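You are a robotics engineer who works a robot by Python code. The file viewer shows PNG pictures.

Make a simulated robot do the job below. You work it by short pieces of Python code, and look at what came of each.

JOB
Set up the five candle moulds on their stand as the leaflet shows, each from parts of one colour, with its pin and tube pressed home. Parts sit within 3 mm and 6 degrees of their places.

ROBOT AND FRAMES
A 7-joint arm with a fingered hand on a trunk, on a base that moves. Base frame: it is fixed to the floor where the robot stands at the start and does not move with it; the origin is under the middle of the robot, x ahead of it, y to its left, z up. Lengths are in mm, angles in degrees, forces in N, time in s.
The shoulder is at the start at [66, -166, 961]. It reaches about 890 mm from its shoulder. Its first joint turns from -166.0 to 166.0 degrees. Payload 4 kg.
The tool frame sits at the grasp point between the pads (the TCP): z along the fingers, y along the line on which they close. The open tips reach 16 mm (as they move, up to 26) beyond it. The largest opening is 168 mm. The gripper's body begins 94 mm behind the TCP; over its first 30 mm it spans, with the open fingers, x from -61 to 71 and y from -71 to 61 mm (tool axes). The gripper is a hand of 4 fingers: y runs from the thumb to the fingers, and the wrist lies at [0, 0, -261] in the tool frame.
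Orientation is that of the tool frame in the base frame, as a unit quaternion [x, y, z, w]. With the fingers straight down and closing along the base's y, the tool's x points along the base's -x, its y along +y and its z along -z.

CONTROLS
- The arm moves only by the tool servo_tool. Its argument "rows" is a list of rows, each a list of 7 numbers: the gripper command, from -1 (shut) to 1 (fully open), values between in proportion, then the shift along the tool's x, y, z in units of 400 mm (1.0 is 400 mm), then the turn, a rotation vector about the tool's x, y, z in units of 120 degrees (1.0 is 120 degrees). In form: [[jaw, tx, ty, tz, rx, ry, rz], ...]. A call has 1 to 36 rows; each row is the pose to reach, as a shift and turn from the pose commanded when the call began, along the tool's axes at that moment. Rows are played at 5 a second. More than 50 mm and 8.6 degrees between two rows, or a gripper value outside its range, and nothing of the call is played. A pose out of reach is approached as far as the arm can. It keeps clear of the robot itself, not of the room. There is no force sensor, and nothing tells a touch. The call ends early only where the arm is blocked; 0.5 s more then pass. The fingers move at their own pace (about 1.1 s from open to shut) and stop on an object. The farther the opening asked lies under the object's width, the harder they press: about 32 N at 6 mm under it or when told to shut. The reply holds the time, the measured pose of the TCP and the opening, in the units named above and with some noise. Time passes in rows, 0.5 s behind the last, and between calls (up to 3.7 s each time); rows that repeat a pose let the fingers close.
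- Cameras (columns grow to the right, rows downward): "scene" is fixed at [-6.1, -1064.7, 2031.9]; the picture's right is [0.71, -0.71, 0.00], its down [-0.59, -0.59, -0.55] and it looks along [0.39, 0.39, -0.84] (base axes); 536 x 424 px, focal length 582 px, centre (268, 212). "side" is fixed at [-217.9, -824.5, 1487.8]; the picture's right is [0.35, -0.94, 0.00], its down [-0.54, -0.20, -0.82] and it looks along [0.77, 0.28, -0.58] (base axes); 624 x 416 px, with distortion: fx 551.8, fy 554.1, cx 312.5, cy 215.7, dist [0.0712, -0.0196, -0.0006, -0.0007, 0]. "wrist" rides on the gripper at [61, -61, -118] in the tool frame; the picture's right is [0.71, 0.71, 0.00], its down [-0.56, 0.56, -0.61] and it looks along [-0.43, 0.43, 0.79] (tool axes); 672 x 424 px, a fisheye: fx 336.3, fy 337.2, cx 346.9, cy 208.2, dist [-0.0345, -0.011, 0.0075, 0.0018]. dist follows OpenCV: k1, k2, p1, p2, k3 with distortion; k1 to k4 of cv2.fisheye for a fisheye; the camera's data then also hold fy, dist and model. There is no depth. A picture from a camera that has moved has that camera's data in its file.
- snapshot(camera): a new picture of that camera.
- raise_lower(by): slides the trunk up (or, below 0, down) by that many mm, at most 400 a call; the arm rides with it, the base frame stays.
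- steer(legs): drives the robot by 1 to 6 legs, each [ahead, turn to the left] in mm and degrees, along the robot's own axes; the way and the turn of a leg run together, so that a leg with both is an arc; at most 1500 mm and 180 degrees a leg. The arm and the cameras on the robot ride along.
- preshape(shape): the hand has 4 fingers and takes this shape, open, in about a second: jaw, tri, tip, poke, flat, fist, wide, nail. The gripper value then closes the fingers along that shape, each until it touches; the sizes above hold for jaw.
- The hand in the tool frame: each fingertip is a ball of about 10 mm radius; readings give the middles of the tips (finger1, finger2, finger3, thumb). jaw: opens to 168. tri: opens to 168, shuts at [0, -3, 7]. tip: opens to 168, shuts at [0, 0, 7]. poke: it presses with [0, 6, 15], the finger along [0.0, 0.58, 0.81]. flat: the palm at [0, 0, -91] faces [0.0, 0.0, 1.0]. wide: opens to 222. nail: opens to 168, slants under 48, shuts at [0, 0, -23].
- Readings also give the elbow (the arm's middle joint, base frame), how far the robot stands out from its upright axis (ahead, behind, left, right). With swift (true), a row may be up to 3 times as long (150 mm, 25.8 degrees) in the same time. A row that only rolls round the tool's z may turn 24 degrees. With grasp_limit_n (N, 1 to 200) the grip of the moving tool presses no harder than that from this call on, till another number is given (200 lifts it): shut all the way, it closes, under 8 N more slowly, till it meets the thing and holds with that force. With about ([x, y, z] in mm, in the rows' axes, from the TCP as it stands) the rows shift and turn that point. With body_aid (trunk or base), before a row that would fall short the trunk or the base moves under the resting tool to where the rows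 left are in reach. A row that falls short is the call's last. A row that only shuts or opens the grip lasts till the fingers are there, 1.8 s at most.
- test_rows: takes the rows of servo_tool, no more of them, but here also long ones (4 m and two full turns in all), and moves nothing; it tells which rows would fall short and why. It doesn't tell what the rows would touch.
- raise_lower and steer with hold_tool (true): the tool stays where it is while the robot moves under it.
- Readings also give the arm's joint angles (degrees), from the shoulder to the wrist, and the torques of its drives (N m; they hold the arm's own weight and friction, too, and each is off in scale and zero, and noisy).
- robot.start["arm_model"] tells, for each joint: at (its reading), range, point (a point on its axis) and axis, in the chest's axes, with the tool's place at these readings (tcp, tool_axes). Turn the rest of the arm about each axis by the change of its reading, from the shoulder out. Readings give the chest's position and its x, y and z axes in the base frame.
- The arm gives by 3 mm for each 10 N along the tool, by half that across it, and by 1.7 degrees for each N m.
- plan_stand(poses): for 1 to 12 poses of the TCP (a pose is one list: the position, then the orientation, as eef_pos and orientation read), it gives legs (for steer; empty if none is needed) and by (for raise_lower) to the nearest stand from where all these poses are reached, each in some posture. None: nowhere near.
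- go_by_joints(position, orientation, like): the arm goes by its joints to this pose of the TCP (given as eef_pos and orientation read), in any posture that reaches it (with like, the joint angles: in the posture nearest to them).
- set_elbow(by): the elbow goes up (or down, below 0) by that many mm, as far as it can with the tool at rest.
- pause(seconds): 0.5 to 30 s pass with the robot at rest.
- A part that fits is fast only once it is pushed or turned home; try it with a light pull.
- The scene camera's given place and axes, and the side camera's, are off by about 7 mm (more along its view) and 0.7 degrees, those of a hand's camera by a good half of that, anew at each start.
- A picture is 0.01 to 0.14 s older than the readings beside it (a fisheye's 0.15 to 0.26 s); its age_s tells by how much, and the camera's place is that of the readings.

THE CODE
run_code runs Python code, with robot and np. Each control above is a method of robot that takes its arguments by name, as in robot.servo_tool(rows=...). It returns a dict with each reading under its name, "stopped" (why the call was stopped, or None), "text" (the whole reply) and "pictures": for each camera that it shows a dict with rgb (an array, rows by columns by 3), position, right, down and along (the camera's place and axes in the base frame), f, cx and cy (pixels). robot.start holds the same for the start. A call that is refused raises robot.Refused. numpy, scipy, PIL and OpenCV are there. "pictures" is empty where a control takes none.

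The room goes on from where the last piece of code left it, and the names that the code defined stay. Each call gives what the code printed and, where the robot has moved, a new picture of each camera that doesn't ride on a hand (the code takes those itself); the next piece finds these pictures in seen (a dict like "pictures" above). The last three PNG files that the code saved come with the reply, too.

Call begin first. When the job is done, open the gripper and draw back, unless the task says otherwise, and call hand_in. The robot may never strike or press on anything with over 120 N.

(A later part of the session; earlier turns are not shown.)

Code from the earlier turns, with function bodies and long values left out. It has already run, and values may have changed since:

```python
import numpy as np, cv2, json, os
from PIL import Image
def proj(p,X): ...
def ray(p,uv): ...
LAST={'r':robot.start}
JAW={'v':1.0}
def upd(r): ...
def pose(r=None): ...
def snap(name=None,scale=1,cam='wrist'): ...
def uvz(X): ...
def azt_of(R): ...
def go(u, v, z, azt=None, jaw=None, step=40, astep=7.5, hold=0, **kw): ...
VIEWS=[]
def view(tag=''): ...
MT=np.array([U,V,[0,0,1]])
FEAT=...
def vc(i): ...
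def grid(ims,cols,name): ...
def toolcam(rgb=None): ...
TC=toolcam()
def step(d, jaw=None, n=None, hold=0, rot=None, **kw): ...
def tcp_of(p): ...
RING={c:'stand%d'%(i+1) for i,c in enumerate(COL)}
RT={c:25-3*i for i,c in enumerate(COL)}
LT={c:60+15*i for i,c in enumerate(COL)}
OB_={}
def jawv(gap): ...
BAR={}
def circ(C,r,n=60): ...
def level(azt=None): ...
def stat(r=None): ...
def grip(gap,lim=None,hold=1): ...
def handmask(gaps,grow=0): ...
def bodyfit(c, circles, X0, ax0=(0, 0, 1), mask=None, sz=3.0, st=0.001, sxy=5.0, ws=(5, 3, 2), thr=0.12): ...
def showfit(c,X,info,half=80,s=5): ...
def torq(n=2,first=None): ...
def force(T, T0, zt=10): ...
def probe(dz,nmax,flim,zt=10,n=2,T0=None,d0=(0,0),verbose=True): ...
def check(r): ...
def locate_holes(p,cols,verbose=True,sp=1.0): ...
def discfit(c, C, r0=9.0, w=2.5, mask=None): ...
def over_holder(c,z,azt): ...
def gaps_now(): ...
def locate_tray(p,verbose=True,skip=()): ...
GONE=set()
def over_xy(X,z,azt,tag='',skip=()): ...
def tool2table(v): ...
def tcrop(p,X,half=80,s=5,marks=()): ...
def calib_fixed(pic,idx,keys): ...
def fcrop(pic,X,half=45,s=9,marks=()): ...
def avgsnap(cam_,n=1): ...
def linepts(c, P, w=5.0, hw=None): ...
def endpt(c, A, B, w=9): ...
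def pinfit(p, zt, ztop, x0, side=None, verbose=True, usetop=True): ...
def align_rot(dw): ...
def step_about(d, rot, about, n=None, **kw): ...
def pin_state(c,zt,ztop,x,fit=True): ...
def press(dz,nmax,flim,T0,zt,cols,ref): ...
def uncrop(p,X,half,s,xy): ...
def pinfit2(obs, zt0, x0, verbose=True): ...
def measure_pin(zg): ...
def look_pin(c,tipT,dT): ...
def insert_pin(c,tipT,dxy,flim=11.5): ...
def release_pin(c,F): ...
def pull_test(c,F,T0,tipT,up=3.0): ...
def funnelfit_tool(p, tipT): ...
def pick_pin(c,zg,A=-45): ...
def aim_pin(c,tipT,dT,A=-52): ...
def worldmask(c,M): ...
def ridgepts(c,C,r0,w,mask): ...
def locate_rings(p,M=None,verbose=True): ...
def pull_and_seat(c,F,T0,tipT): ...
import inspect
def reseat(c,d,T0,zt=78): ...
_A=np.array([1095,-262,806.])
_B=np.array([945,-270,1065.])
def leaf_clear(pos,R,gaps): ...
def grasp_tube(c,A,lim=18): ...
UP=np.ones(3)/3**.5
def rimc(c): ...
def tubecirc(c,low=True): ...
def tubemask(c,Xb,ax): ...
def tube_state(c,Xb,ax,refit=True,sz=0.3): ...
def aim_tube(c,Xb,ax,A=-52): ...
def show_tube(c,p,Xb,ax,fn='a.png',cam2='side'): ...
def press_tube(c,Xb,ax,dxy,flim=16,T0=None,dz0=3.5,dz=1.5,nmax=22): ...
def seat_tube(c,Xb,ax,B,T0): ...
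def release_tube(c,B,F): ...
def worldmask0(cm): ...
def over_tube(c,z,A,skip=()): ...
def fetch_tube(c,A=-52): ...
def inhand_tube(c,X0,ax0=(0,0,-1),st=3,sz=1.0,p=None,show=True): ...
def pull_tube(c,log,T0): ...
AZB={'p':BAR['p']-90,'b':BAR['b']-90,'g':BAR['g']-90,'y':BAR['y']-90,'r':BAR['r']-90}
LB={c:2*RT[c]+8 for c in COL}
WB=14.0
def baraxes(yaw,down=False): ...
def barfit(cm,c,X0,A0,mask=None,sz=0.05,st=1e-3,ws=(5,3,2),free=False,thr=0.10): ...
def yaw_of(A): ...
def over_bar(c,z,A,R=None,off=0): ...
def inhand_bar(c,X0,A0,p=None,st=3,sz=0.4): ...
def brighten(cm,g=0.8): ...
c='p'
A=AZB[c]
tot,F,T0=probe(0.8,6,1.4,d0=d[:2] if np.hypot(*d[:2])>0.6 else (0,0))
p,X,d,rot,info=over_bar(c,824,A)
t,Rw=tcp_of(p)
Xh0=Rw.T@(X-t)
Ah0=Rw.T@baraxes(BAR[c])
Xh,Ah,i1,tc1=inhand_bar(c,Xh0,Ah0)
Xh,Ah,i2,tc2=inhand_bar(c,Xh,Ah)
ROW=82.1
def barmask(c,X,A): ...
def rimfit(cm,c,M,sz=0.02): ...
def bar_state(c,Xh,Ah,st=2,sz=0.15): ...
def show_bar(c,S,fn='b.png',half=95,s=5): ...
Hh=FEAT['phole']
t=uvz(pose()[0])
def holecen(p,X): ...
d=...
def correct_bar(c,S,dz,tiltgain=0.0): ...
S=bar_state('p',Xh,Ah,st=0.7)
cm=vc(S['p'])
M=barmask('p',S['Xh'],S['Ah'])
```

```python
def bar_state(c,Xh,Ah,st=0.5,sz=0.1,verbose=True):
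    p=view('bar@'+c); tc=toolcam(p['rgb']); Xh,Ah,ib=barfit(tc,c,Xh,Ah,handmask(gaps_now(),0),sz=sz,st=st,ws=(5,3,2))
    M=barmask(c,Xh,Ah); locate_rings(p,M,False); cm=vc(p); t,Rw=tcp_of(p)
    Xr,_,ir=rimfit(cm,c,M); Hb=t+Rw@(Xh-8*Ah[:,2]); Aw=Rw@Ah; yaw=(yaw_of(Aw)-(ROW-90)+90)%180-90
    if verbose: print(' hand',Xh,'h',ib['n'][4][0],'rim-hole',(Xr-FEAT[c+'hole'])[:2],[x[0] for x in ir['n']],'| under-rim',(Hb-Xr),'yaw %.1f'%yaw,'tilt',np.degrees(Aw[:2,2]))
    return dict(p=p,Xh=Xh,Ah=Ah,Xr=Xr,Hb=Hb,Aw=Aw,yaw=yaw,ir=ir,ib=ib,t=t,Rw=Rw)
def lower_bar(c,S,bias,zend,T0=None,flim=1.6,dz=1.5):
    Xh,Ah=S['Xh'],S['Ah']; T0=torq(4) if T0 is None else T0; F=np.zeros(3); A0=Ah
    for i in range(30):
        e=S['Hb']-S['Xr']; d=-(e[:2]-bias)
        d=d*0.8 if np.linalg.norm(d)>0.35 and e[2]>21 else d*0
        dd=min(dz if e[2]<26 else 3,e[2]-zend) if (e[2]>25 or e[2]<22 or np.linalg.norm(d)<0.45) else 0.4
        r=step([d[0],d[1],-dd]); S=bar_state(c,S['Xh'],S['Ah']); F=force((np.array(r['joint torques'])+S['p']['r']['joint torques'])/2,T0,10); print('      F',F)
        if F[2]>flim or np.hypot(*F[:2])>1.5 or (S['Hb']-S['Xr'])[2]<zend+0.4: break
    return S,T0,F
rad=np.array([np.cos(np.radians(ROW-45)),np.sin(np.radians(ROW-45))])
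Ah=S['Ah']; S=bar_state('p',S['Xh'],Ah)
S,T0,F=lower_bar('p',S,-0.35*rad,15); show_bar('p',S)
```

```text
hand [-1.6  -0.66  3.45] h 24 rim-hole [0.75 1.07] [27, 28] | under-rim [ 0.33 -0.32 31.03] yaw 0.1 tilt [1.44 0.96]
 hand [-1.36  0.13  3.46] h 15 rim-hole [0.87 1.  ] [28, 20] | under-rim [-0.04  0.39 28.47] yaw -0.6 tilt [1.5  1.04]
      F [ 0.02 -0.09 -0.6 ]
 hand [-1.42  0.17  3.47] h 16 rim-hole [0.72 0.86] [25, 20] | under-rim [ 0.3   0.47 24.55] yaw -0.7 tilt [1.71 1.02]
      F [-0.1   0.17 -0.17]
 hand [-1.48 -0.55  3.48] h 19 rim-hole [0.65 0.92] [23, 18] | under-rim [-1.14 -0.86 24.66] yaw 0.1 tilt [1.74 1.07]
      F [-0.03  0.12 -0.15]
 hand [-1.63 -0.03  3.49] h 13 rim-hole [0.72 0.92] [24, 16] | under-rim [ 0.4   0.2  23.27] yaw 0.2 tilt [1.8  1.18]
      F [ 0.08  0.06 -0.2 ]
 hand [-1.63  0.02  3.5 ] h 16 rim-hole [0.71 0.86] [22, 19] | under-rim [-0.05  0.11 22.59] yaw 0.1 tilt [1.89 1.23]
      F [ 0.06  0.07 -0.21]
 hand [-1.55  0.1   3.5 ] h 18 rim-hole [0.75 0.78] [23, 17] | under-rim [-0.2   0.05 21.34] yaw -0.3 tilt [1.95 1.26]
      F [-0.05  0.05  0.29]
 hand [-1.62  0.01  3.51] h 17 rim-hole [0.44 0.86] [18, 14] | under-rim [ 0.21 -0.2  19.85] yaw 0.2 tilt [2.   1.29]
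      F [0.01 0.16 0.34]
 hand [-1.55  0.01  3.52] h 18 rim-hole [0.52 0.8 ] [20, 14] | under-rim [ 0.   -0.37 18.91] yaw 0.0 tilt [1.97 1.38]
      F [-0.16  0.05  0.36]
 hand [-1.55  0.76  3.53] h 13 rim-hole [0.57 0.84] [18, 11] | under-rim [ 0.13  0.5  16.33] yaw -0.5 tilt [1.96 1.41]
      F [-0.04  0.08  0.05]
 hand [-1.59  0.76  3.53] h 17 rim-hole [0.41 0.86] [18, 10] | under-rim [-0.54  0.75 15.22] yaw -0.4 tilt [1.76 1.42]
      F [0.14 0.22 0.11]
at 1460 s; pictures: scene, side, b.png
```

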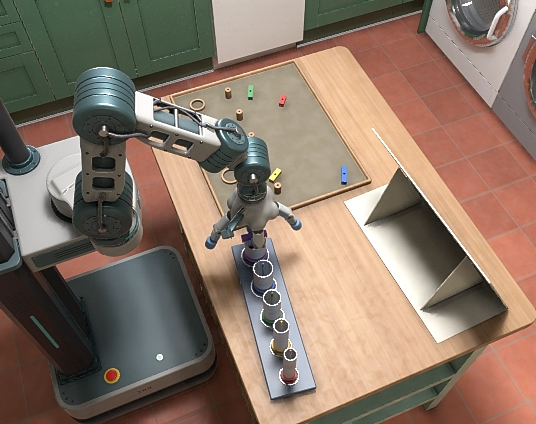

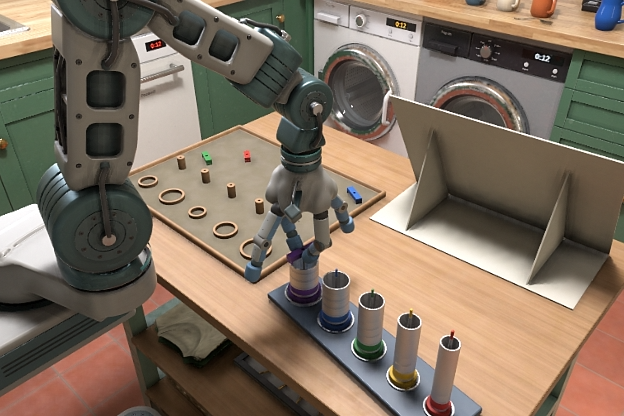

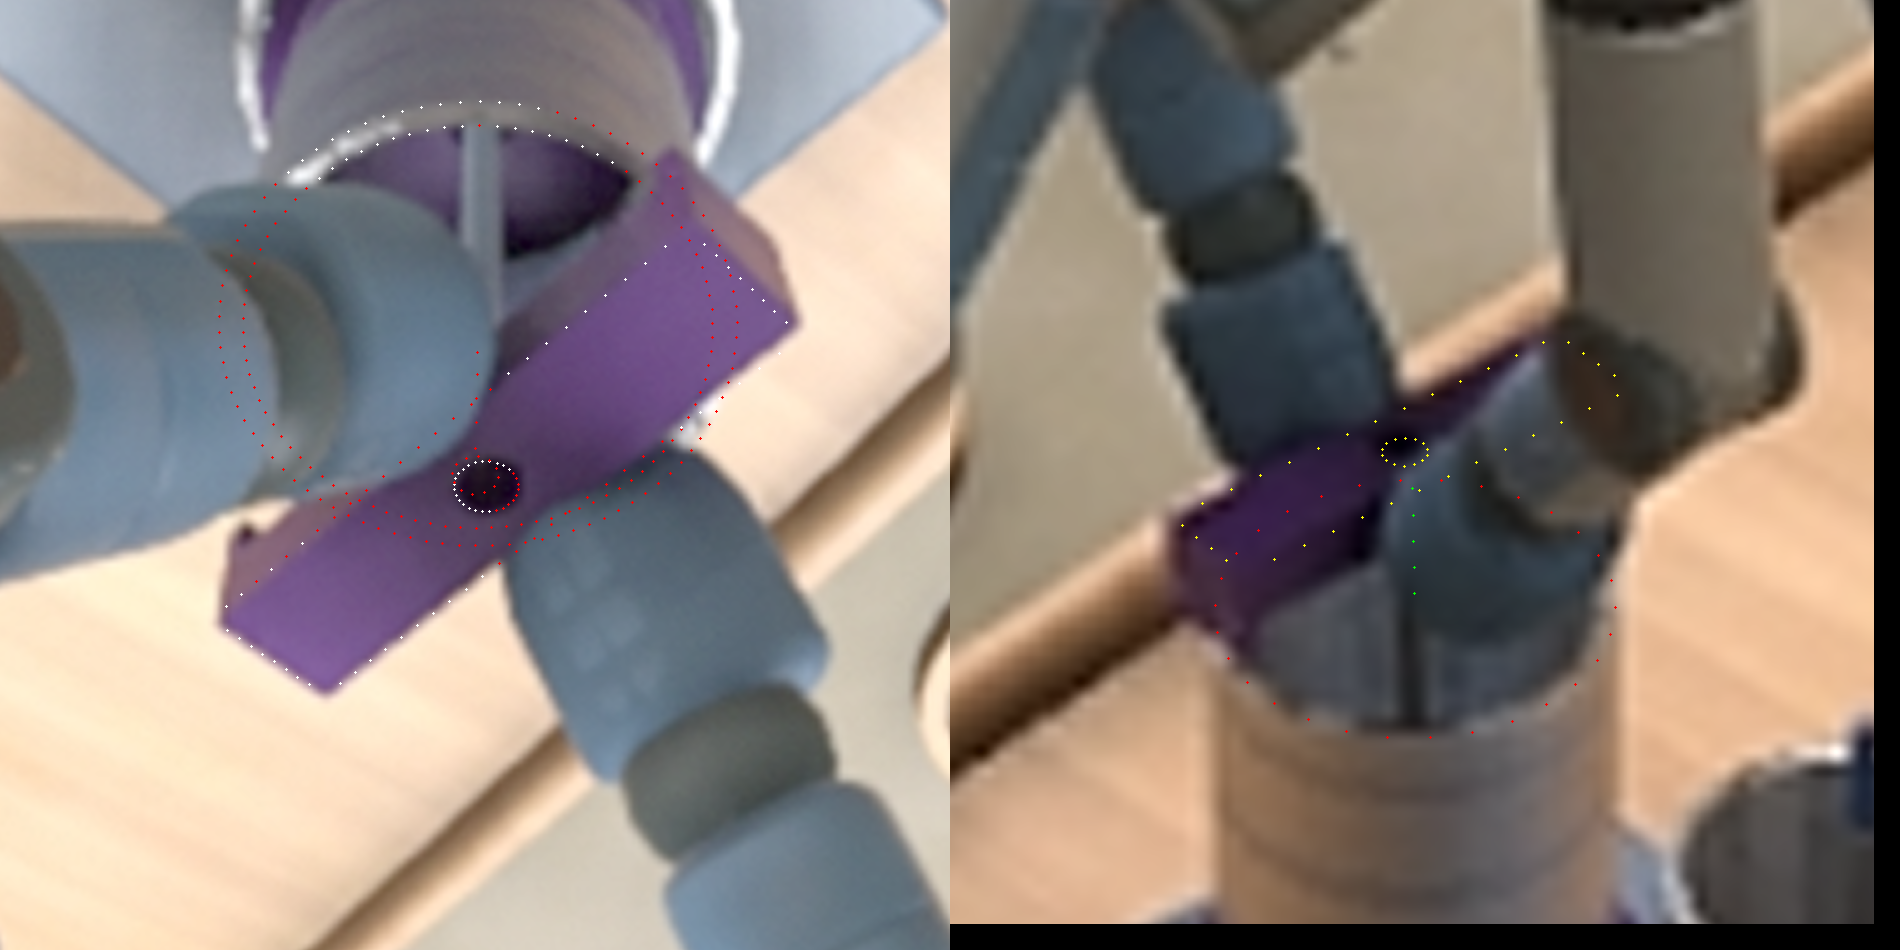

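```python
S,T0,F=lower_bar('p',S,-0.35*rad,-2,T0=T0,dz=1.5); show_bar('p',S); stat()
```

```text
hand [-1.43  0.29  3.53] h 17 rim-hole [0.35 0.68] [17, 14] | under-rim [-0.83  0.36 14.  ] yaw -0.3 tilt [1.74 1.5 ]
      F [-0.03  0.13 -0.21]
 hand [-1.49  0.08  3.54] h 10 rim-hole [0.47 0.55] [15, 15] | under-rim [-0.86  0.23 12.45] yaw 0.0 tilt [1.72 1.53]
      F [0.06 0.13 0.38]
 hand [-1.45  0.22  3.55] h 12 rim-hole [0.7  0.54] [14, 11] | under-rim [-0.95  0.25 11.21] yaw -0.3 tilt [2.02 1.53]
      F [-0.05  0.04  0.23]
 hand [-1.47  0.23  3.56] h 10 rim-hole [0.49 0.56] [13, 6] | under-rim [-0.78  0.24  9.86] yaw -0.1 tilt [2.12 1.6 ]
      F [-0.08  0.03  0.25]
 hand [-1.39  0.21  3.57] h 7 rim-hole [0.57 0.49] [10, 10] | under-rim [-0.94  0.18  8.44] yaw -0.1 tilt [2.18 1.66]
      F [-0.06  0.12  0.11]
 hand [-1.48  0.19  3.57] h 12 rim-hole [0.61 0.54] [7, 11] | under-rim [-0.85  0.13  6.92] yaw -0.0 tilt [2.26 1.71]
      F [-0.07  0.14  0.37]
 hand [-1.46  0.18  3.58] h 13 rim-hole [-0.    0.93] [6, 8] | under-rim [-0.26 -0.43  5.37] yaw -0.0 tilt [2.22 1.73]
      F [-0.09  0.11  0.45]
 hand [-1.4   0.2   3.58] h 14 rim-hole [-0.16  0.67] [3, 10] | under-rim [-0.11 -0.21  4.04] yaw -0.1 tilt [2.18 1.74]
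      F [-0.04  0.13  0.16]
 hand [-1.58 -0.34  3.59] h 13 rim-hole [-0.99 -0.09] [11, 8] | under-rim [0.9  0.01 1.8 ] yaw -0.0 tilt [2.28 1.84]
      F [ 0.07  0.03 -0.29]
 hand [-1.61 -0.21  3.59] h 14 rim-hole [-0.23  0.89] [9, 8] | under-rim [ 0.04 -0.9   0.93] yaw 0.1 tilt [2.16 1.84]
      F [ 0.09  0.2  -0.1 ]
 hand [-1.98 -0.03  3.59] h 13 rim-hole [-1.21 -0.1 ] [13, 4] | under-rim [ 1.62  0.17 -0.03] yaw 0.3 tilt [2.13 1.94]
      F [-0.06  0.2   2.63]
  z 899.3 gap 12.0 tips [[96.7, 0.2, 5.0], [0.1, 13.0, 6.0], [-98.1, 0.0, 5.0], [-0.6, -15.2, 6.3]] tq [-8.14, -5.15, 0.14, 0.09]
at 1470 s; pictures: scene, side, b.png
```

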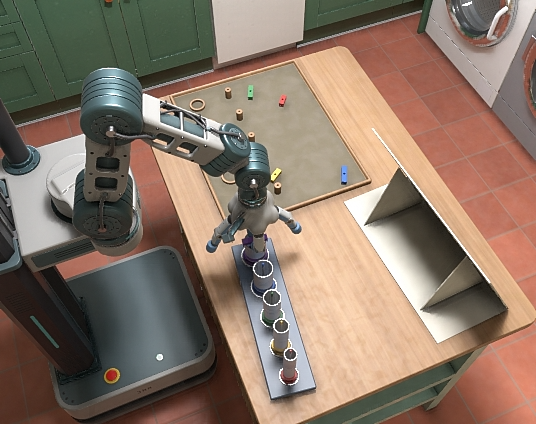

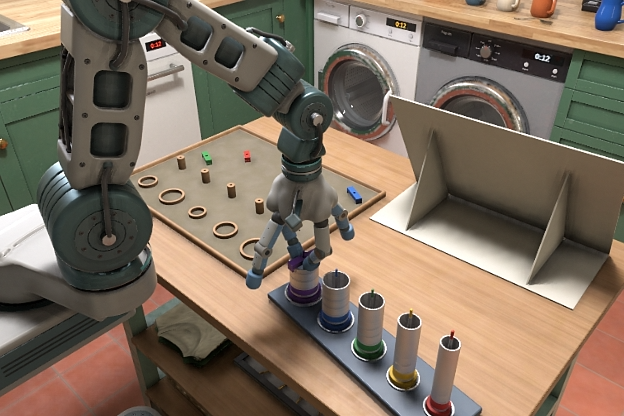

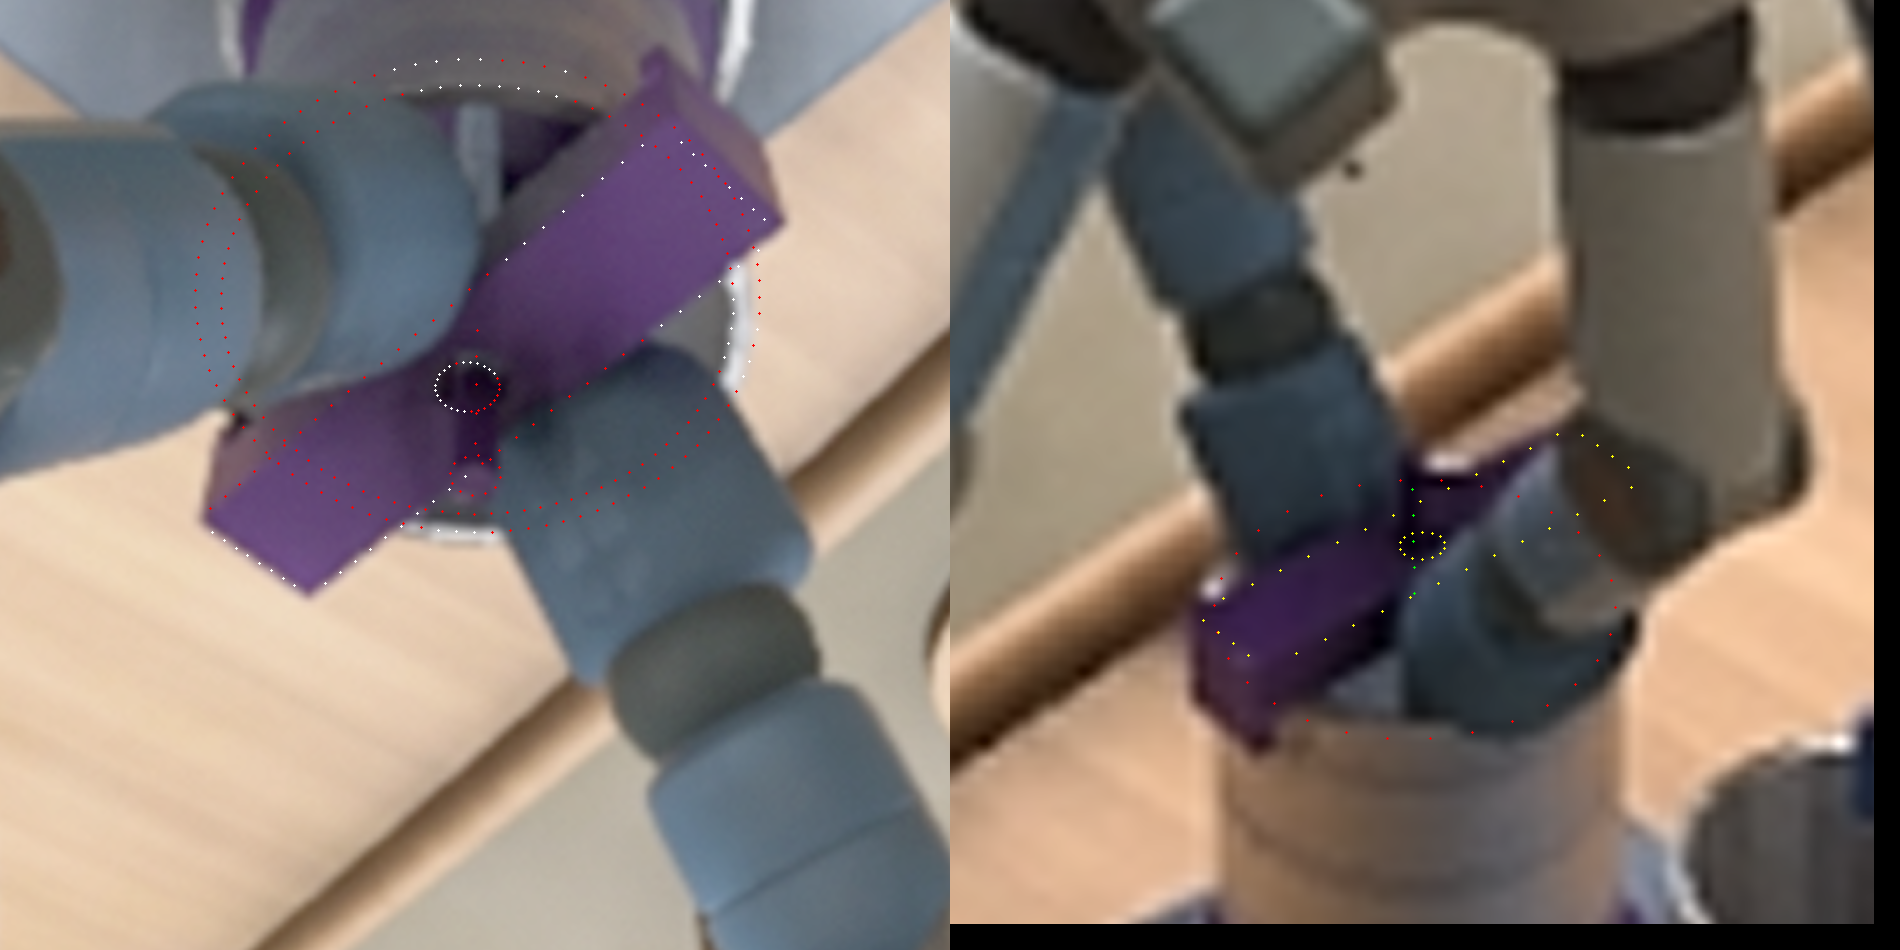

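```python
BARRED=set(); RES={}
def release_bar(c,up):
    step([0,0,up]); T0=torq(2); grip(4,2,hold=0); grip(17.5); print(force(torq(1),T0)); step([0,0,5]); grip(26); t=uvz(pose()[0]); check(step([0,0,828.5+LT[c]+52-t[2]],n=3)); BARRED.add(c); GONE.add(c+'bar')
    for i in range(7): OB_.pop(c+'bar%d'%i,None)
    return check_bar(c)
def check_bar(c,fn='b.png'):
    p=view('barchk'); M=handmask(gaps_now(),1); locate_rings(p,M); cm=vc(p); Hh=FEAT[c+'hole']
    X,A,ib=barfit(cm,c,[Hh[0],Hh[1],836.5+LT[c]],baraxes(ROW-90),M,sz=0.1,st=0.5,ws=(8,6,4,3,2))
    print('bar',X-FEAT[RING[c]]*[1,1,0],'yaw err %.1f'%((yaw_of(A)-(ROW-90)+90)%180-90),ib['n'])
    s1=snap(cam='side'); ex=np.array([X+A@[sx*LB[c]/2,sy*7,-h] for sx in(1,-1) for sy in(1,-1) for h in (0,8,13)])
    grid([showfit(cm,X,[ib],70,6),fcrop(s1,X,30,14,[(ex,(255,255,0))])],2,fn); return X,A
X,A=release_bar('p',2.3)
```

```text
z 901.1 gap 11.0 tips [[103.2, 0.3, 1.9], [-0.2, 13.2, 6.6], [-104.9, -0.5, 1.1], [0.1, -15.1, 6.9]] tq [-8.9, -5.66, 0.15, 0.05] 
  z 901.4 gap 17.5 tips [[105.4, 0.1, 2.0], [-0.8, 16.0, 6.2], [-104.9, -0.5, 1.1], [0.0, -16.7, 6.5]] tq [-8.64, -5.34, 0.29, 0.1] 
[0.18 0.67 1.72]
  z 905.1 gap 26.5 tips [[123.8, 1.0, -12.7], [-0.3, 22.7, 6.7], [-124.2, -0.2, -12.1], [0.0, -23.6, 7.1]] tq [-8.67, -5.44, 0.08, 0.19] 
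  locate {'1': 34, '2': 27, '3': 0, '4': 0, '5': 0} mad 0.11 dp [ 0.22 -0.62 -0.05]
bar [  1.72   0.73 896.5 ] yaw err 1.0 [(15, 23, 0.43), (6, 7, -0.46), (0, 0, None), (7, 7, 0.06), (14, 27, -0.04)]
at 1477 s; pictures: scene, side, b.png
```

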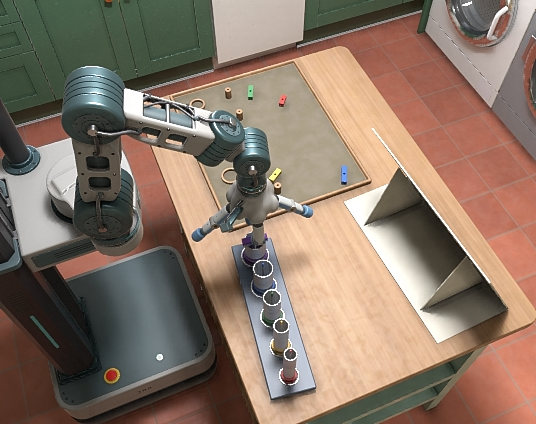

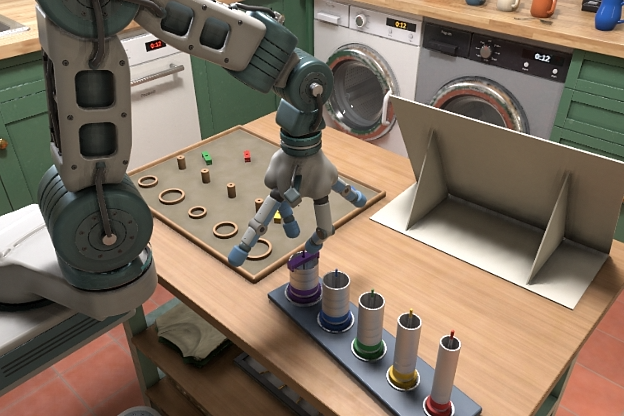

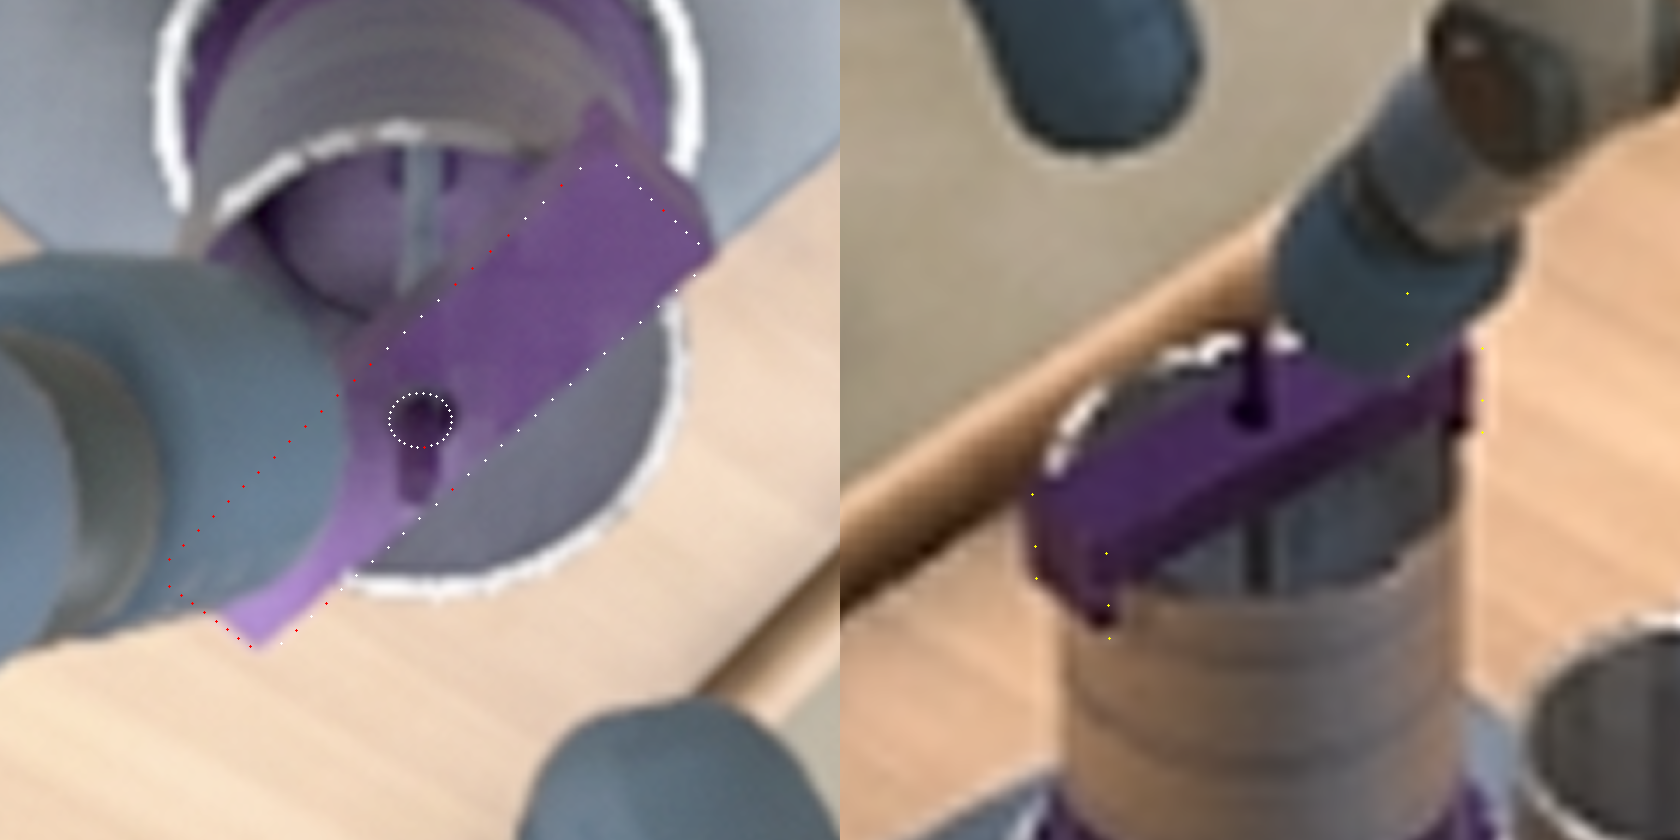

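```python
t=uvz(pose()[0]); check(step([0,0,1000-t[2]],n=3)); check(go(780,-200,1000,25)); check(go(880,-130,960,-30)); check(go(925,-150,850,-30))
s1=snap(cam='side'); s2=snap(cam='scene'); t=uvz(pose()[0]); Wc=t+[0,0,261]
mk=[(circ(Wc,55,24),(255,255,0)),(np.array([Wc,t]),(255,0,0)),(np.array([_A+(_B-_A)*s for s in np.linspace(0,1,20)]),(0,0,255))]
grid([fcrop(s1,Wc+[0,-40,-50],90,5,mk),fcrop(s2,Wc+[0,-40,-50],90,5,mk)],2,'a.png')
print(LAST['r']['text'] if 'text' in LAST['r'] else LAST['r'])
p=view('bbar'); locate_tray(p,skip=['bbar']); Image.fromarray(cv2.resize(p['rgb'],None,fx=2,fy=2,interpolation=cv2.INTER_CUBIC)).save('b.png')
```

```text
time: 1483.4
eef_pos: [794.0, -496.3, 852.0]
orientation: [0.947, 0.321, 0.0, -0.002]
finger_gap: 26.1
shape: tip
fingertips: [[123.8, 1.0, -12.7], [0.3, 22.5, 7.1], [-124.2, -0.2, -12.1], [0.2, -21.9, 7.1]]
joint angles: [30.2, -33.7, 46.6, 78.7, -0.3, 54.9, 33.7]
joint torques: [0.17, 0.39, -16.33, -6.53, 0.06, 0.11, 0.12]
elbow: [555.2, -414.5, 1246.0]
joints allow a turn about the tool's z of: [140.0, -210.0]
trunk travel left (down, up): [-577.0, 13.0]
robot x, y, heading: [195.0, -189.5, -22.5]
stands out: [748.0, 263.0, 267.0, 267.0]
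chest position: [194.8, -188.8, 1093.4]
chest axes: [[0.9232, -0.3842, -0.0002], [0.3842, 0.9232, 0.0001], [0.0001, -0.0001, 1.0]]
  tray ['bhol', 'ybar'] dp [ 0.25  0.55 -1.07] max res px 0.1
at 1484 s; pictures: scene, side, a.png, b.png
```

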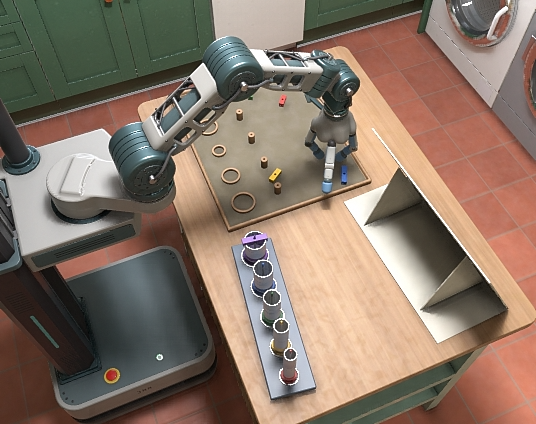

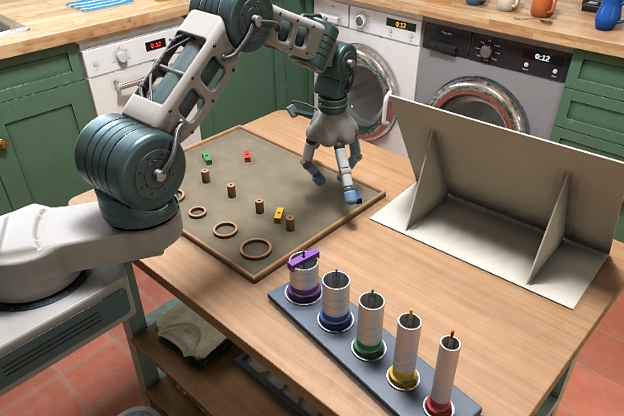

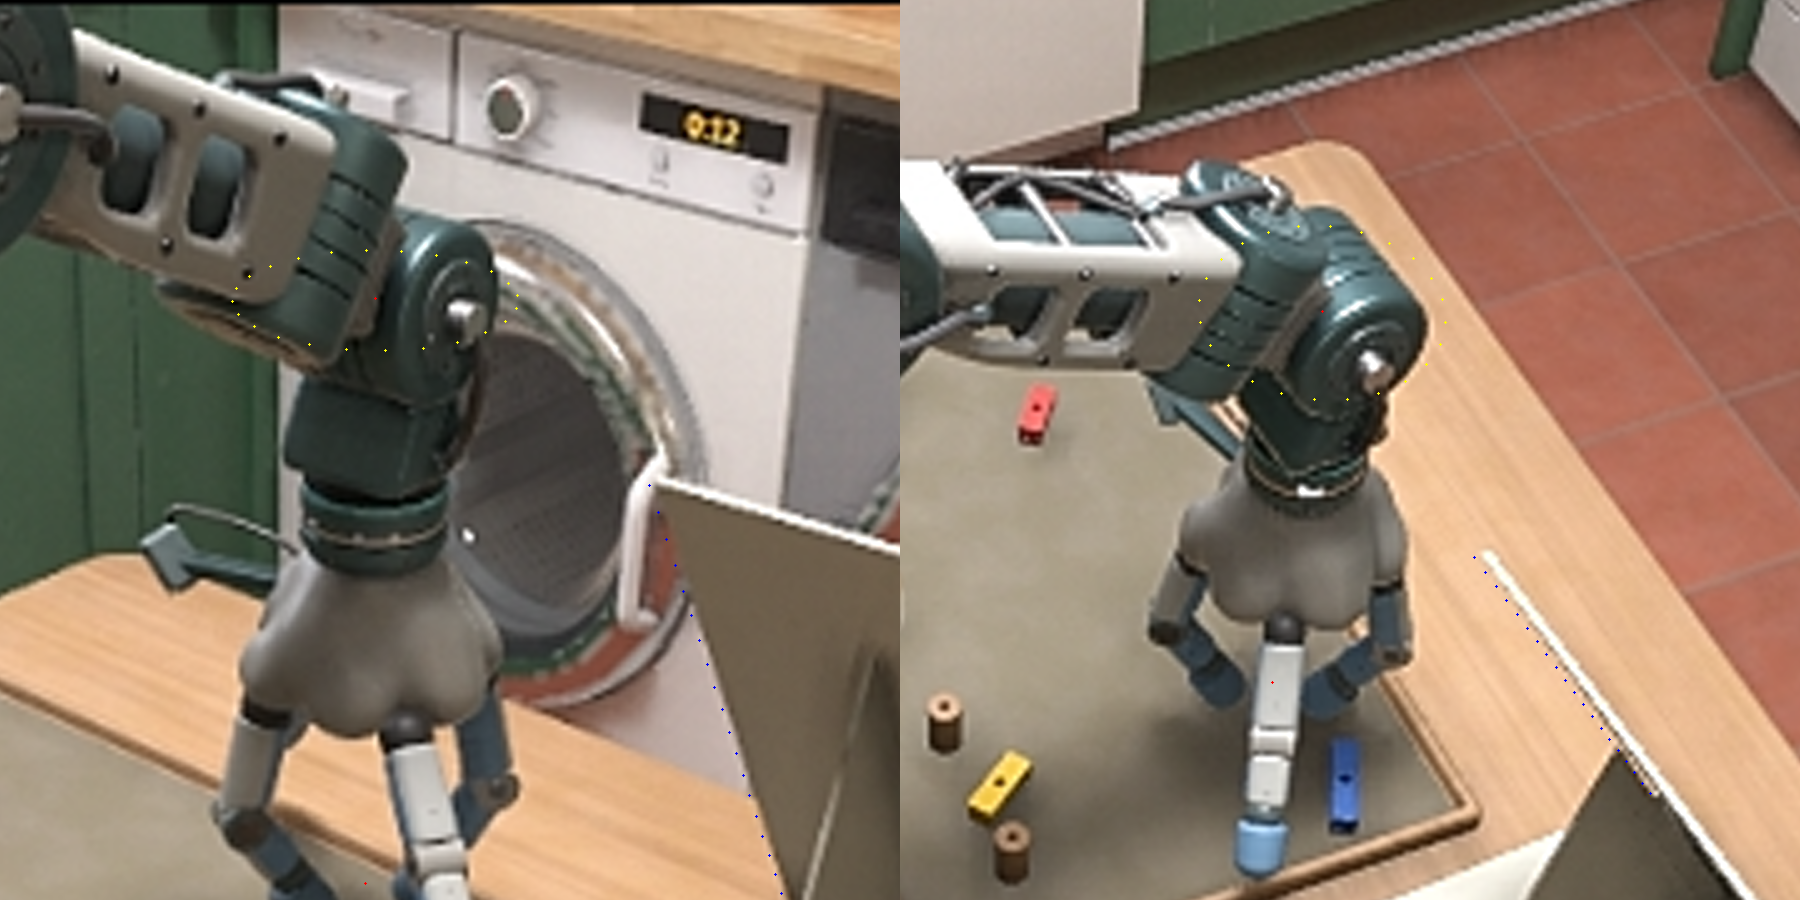

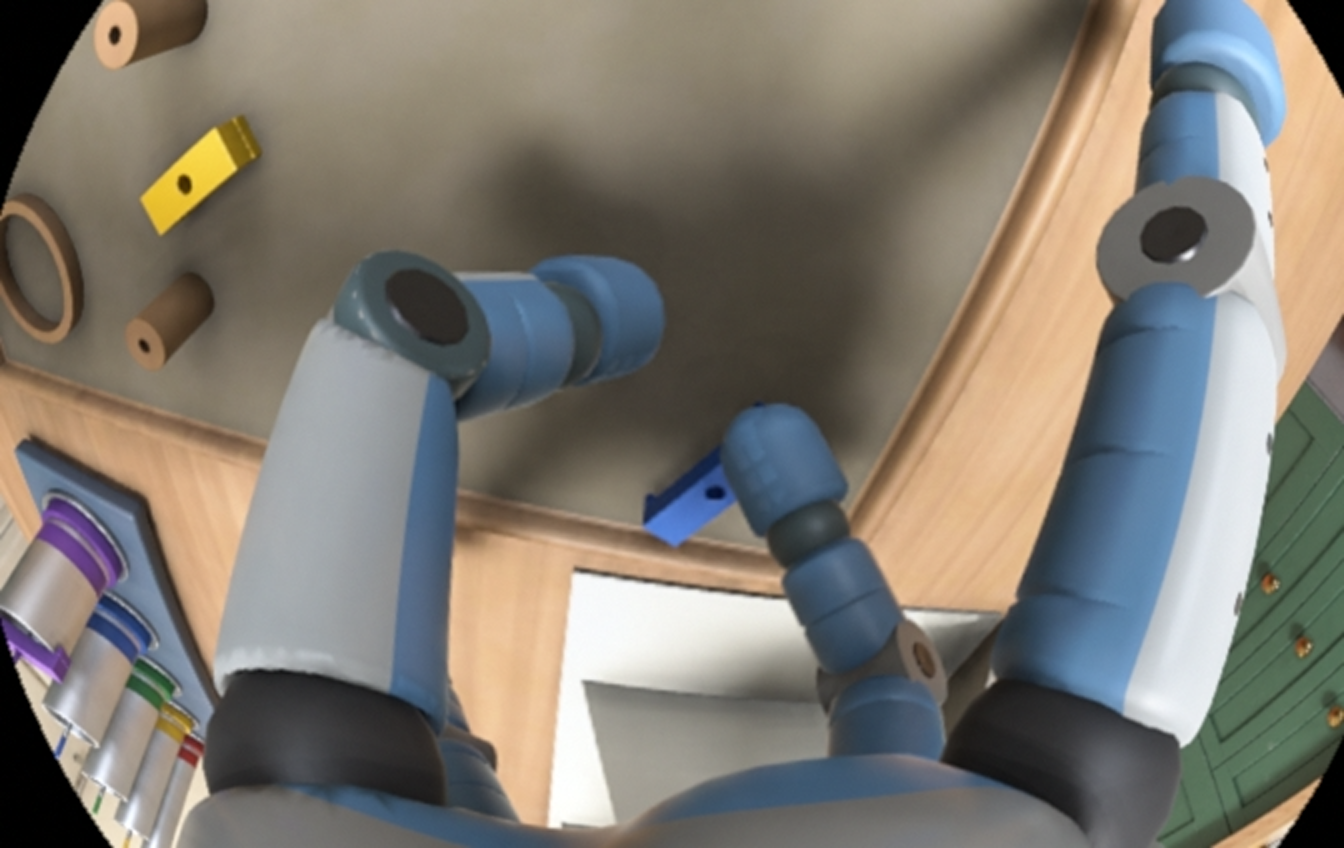

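```python
c='b'; X=FEAT['bbar']; A=-30
check(go(X[0],X[1]+20,862,A)); T0=torq(3)
check(go(X[0],X[1],862,A,step=8)); print(force(torq(2),T0))
for z in (848,838,831,826):
    p,X,d,rot,info=over_bar(c,z,A); assert np.hypot(*d[:2])<4; check(step(d,rot=rot,n=3)); F=force(torq(2),T0); print(F)
    assert np.linalg.norm(F)<3.5
p,X,d,rot,info=over_bar(c,826,A)
s1=snap(cam='side'); s2=snap(cam='scene'); t=uvz(pose()[0]); Wc=t+[0,0,261]
mk=[(circ(Wc,55,24),(255,255,0)),(np.array([Wc,t]),(255,0,0))]
grid([fcrop(s1,Wc+[0,-40,-50],70,6,mk),fcrop(s2,Wc+[0,-40,-50],70,6,mk)],2,'a.png'); Image.fromarray(showfit(vc(p),X,info,90,4)).save('b.png')
```

```text
[ 0.04  0.15 -0.16]
  tray ['bhol'] dp [ 0.3   0.68 -0.95] max res px 0.2
 bar at [ 945.49 -200.31  819.26] yaw 63.3 [(13, 13, -0.11), (26, 26, -0.07), (2, 8, -0.84), (0, 1, -1.01), (28, 28, -0.13)] tcp [ 945.62 -198.25  861.94] need [ -0.13  -2.05 -13.94] rot [-0.08  0.01  3.22]
[ 0.01 -0.03 -0.21]
  tray ['bhol'] dp [-0.04  0.86 -0.2 ] max res px 0.2
 bar at [ 944.93 -200.35  819.26] yaw 63.1 [(12, 12, -0.28), (26, 26, -0.09), (4, 8, -0.64), (3, 6, -0.67), (28, 28, -0.17)] tcp [ 945.03 -200.23  846.8 ] need [-0.1  -0.12 -8.8 ] rot [-0.04 -0.04 -0.17]
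[-0.11 -0.16 -0.17]
  tray ['bhol'] dp [ 0.02  0.64 -0.27] max res px 0.2
 bar at [ 945.44 -200.43  819.26] yaw 63.1 [(9, 12, -0.19), (26, 26, -0.09), (4, 8, -0.73), (2, 8, -0.85), (28, 28, 0.01)] tcp [ 945.8  -199.99  838.71] need [-0.36 -0.44 -7.71] rot [-0.07  0.01  0.34]
[ 0.26 -0.01 -0.56]
  tray ['bhol'] dp [ 0.14  1.01 -0.79] max res px 0.2
 bar at [ 945.65 -200.88  819.26] yaw 63.1 [(21, 23, -0.11), (26, 26, -0.06), (7, 8, -0.3), (1, 8, -1.17), (24, 28, 0.0)] tcp [ 945.05 -201.37  830.84] need [ 0.6   0.49 -4.84] rot [-0.08 -0.02 -0.1 ]
[ 0.16  0.02 -0.6 ]
  nothing seen
 bar at [ 945.37 -201.5   819.26] yaw 62.9 [(25, 26, -0.18), (25, 26, -0.11), (3, 8, -0.95), (0, 8, -1.25), (26, 28, -0.16)] tcp [ 945.07 -201.2   826.61] need [ 0.3  -0.3  -0.61] rot [-0.08  0.02 -0.24]
at 1496 s; pictures: scene, side, a.png, b.png
```

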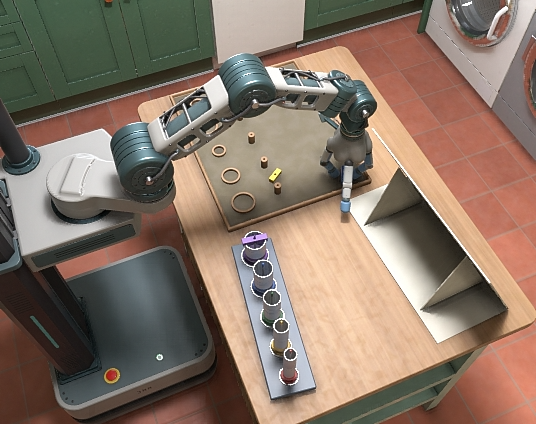

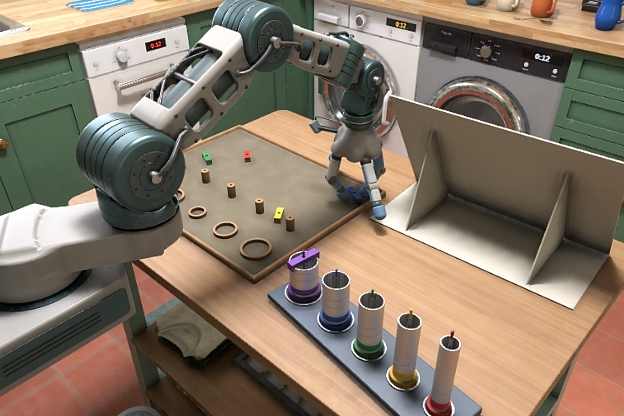

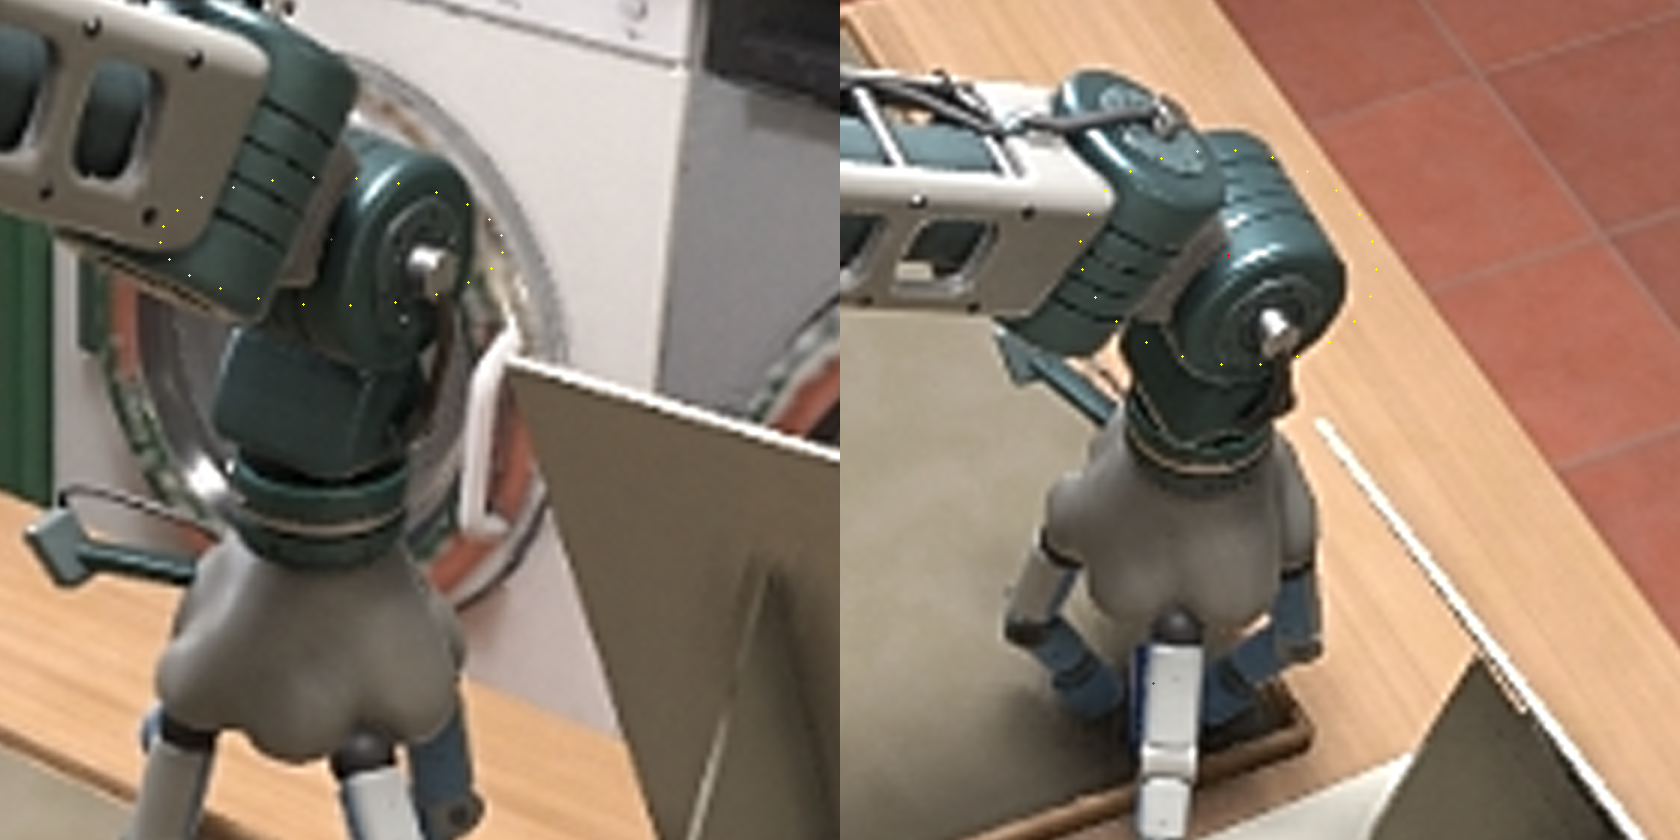

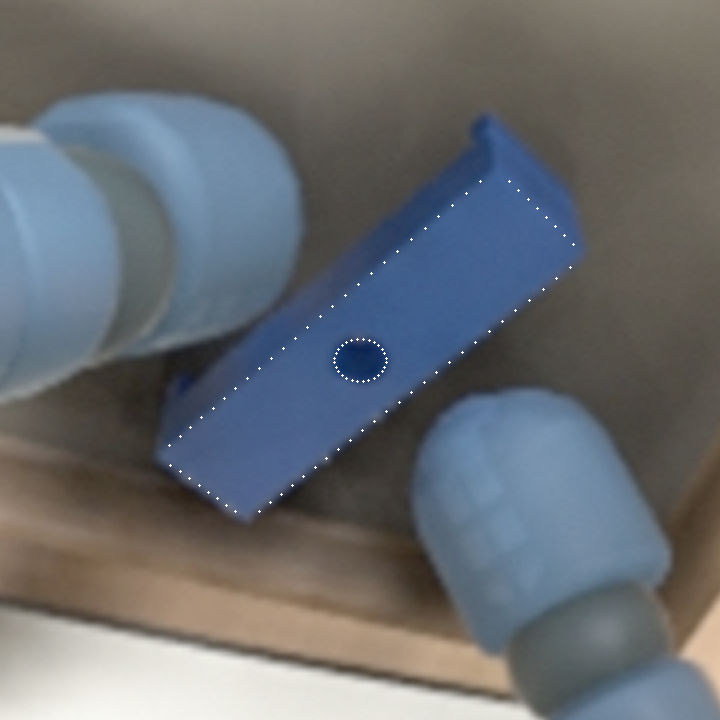

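```python
def pinch_bar(c,A,away=(0,0),off=0):
    p,X,d,rot,info=over_bar(c,826,A,off=off)
    tot,F,T0=probe(0.8,7,1.4,d0=d[:2] if np.hypot(*d[:2])>0.6 else (0,0),verbose=False); print('down',tot,F)
    step([0,0,0.3*max(F[2],0)+0.3]); p,X,d,rot,info=over_bar(c,824,A,off=off); t,Rw=tcp_of(p); Xh0=Rw.T@(X-t); Ah0=Rw.T@baraxes(BAR[c]); print(Xh0)
    Xh0[2]=np.clip(Xh0[2],3.2,4.0)
    grip(19); j=float(jawv(4)); JAW['v']=j; R0=pose()[1]
    row=lambda d:[j,*[float(x) for x in R0.inv().apply(MT.T@np.array(d,float))/400],0,0,0]
    r=upd(robot.servo_tool(rows=[row([0,0,0])]*4+[row([0,0,3]),row([0,0,8]),row([0,0,15]),row([away[0]/2,away[1]/2,24]),row([*away,34])],grasp_limit_n=6)); check(r); stat()
    Xh0[1]=0; Xh,Ah,i2,tc2=inhand_bar(c,Xh0,Ah0,st=1,sz=0.1); Image.fromarray(showfit(brighten(tc2),Xh,i2,100,4)).save('b.png'); return Xh,Ah
Xh,Ah=pinch_bar('b',-27,away=(-6,14))
```

```text
nothing seen
 bar at [ 945.39 -201.5   819.26] yaw 63.0 [(26, 26, -0.13), (26, 26, -0.13), (3, 8, -1.2), (0, 8, -1.33), (26, 28, 0.02)] tcp [ 945.14 -201.23  826.61] need [ 0.25 -0.27 -0.61] rot [-0.08  0.02 -0.16]
down 3.2 [ 0.29 -0.29  1.44]
  nothing seen
 bar at [ 946.04 -201.9   819.26] yaw 63.0 [(26, 26, -0.19), (22, 22, -0.18), (0, 8, -1.22), (0, 8, -1.55), (27, 28, -0.02)] tcp [ 945.77 -201.32  824.19] need [ 0.28 -0.57 -0.19] rot [-0.09  0.02 -0.21]
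[-0.39  0.51  4.93]
  z 824.0 gap 19.8 tips [[123.8, 1.0, -12.7], [-0.2, 17.9, 5.8], [-124.1, 0.0, -13.4], [-0.1, -18.8, 5.9]] tq [-17.07, -6.15, 0.04, 0.16] 
  z 858.3 gap 11.0 tips [[96.0, -0.6, 4.9], [-0.4, 15.4, 6.0], [-96.7, -0.1, 5.7], [0.1, -13.7, 6.1]] tq [-16.74, -6.26, -0.06, 0.0] 
 in hand [-0.14  0.77  4.  ] yaw 0.5 normal [-0.23 -0.13] [(8, 9, -0.34), (14, 14, 0.0), (0, 0, None), (8, 8, 0.07), (14, 14, 0.22)]
at 1508 s; pictures: scene, side, b.png
```

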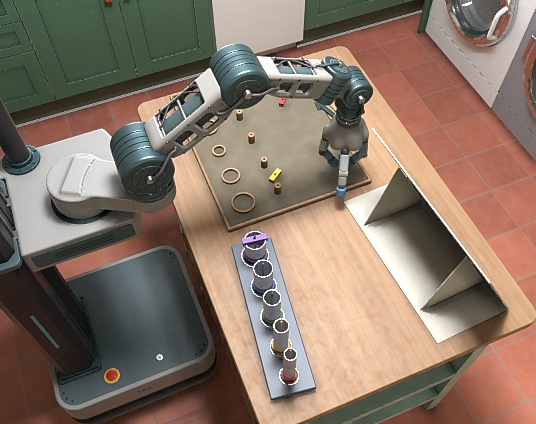

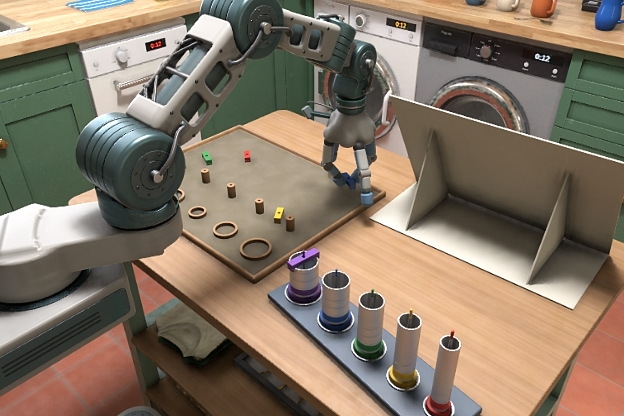

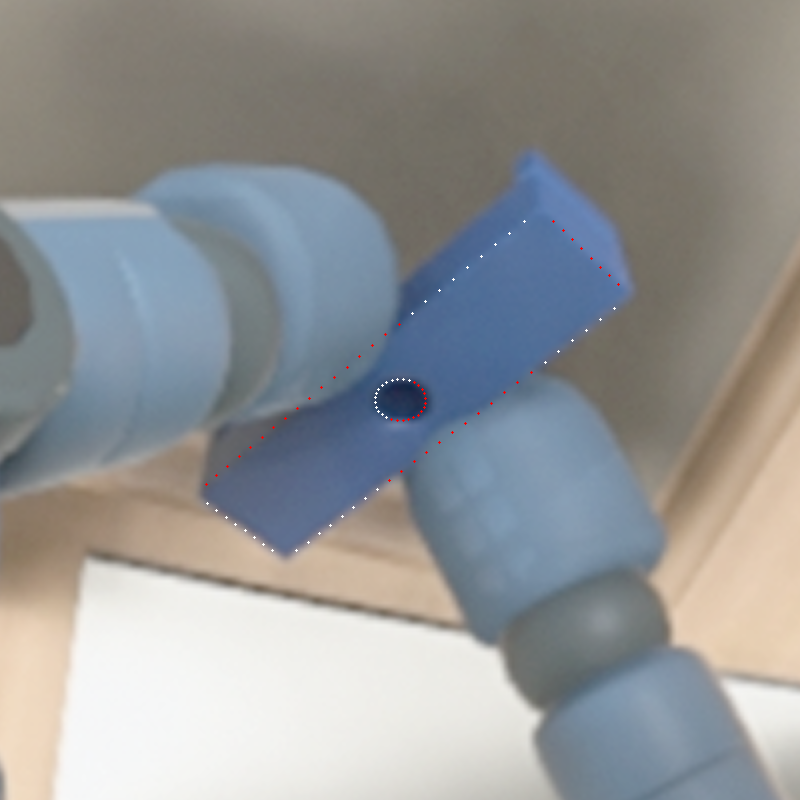

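```python
src=inspect.getsource(barfit).replace("ok&=mask[q[:,1],q[:,0]]>np.linalg.norm(P-cm['position'],axis=1)+3","ok&=(mask[q[:,1],q[:,0]]>np.linalg.norm(P-cm['position'],axis=1)+3)|((I==4)&HOLEFREE[0])")
HOLEFREE=[True]; exec(src)
def carry_bar(c,Xh,Ah):
    Hh=FEAT[c+'hole']; t=uvz(pose()[0]); a0=azt_of(pose()[1])
    if t[0]>880 and t[1]<-100: check(go(860,-120,t[2]+10,a0)); t=uvz(pose()[0])
    check(step([0,0,1020-t[2]],n=5)); check(go(760,-250,1020,(a0+ROW)/2)); check(go(Hh[0]+20,max(Hh[1],-450),1020,ROW)); check(go(Hh[0],Hh[1],1020,ROW))
    check(step([0,0,850.5+LT[c]+25+12-1020],n=3))
    S=bar_state(c,Xh,Ah,st=0.5); assert np.linalg.norm((S['Hb']-S['Xr'])[:2])<7
    correct_bar(c,S,14); S=bar_state(c,S['Xh'],Ah); correct_bar(c,S,7); S=bar_state(c,S['Xh'],Ah); show_bar(c,S); return S
S=carry_bar('b',Xh,Ah)
```

```text
hand [-0.29  1.36  4.  ] h 27 rim-hole [0.37 0.88] [38, 34] | under-rim [-1.25 -0.24 47.85] yaw -1.1 tilt [ 0.25 -0.38]
 hand [-0.36  1.28  4.01] h 24 rim-hole [0.55 0.88] [32, 25] | under-rim [ 0.43  0.17 35.16] yaw 0.4 tilt [ 0.49 -0.46]
 hand [-0.45  1.25  4.02] h 23 rim-hole [0.21 0.82] [26, 17] | under-rim [-0.03 -0.22 29.  ] yaw 0.6 tilt [0.18 0.21]
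at 1521 s; pictures: scene, side, b.png
```

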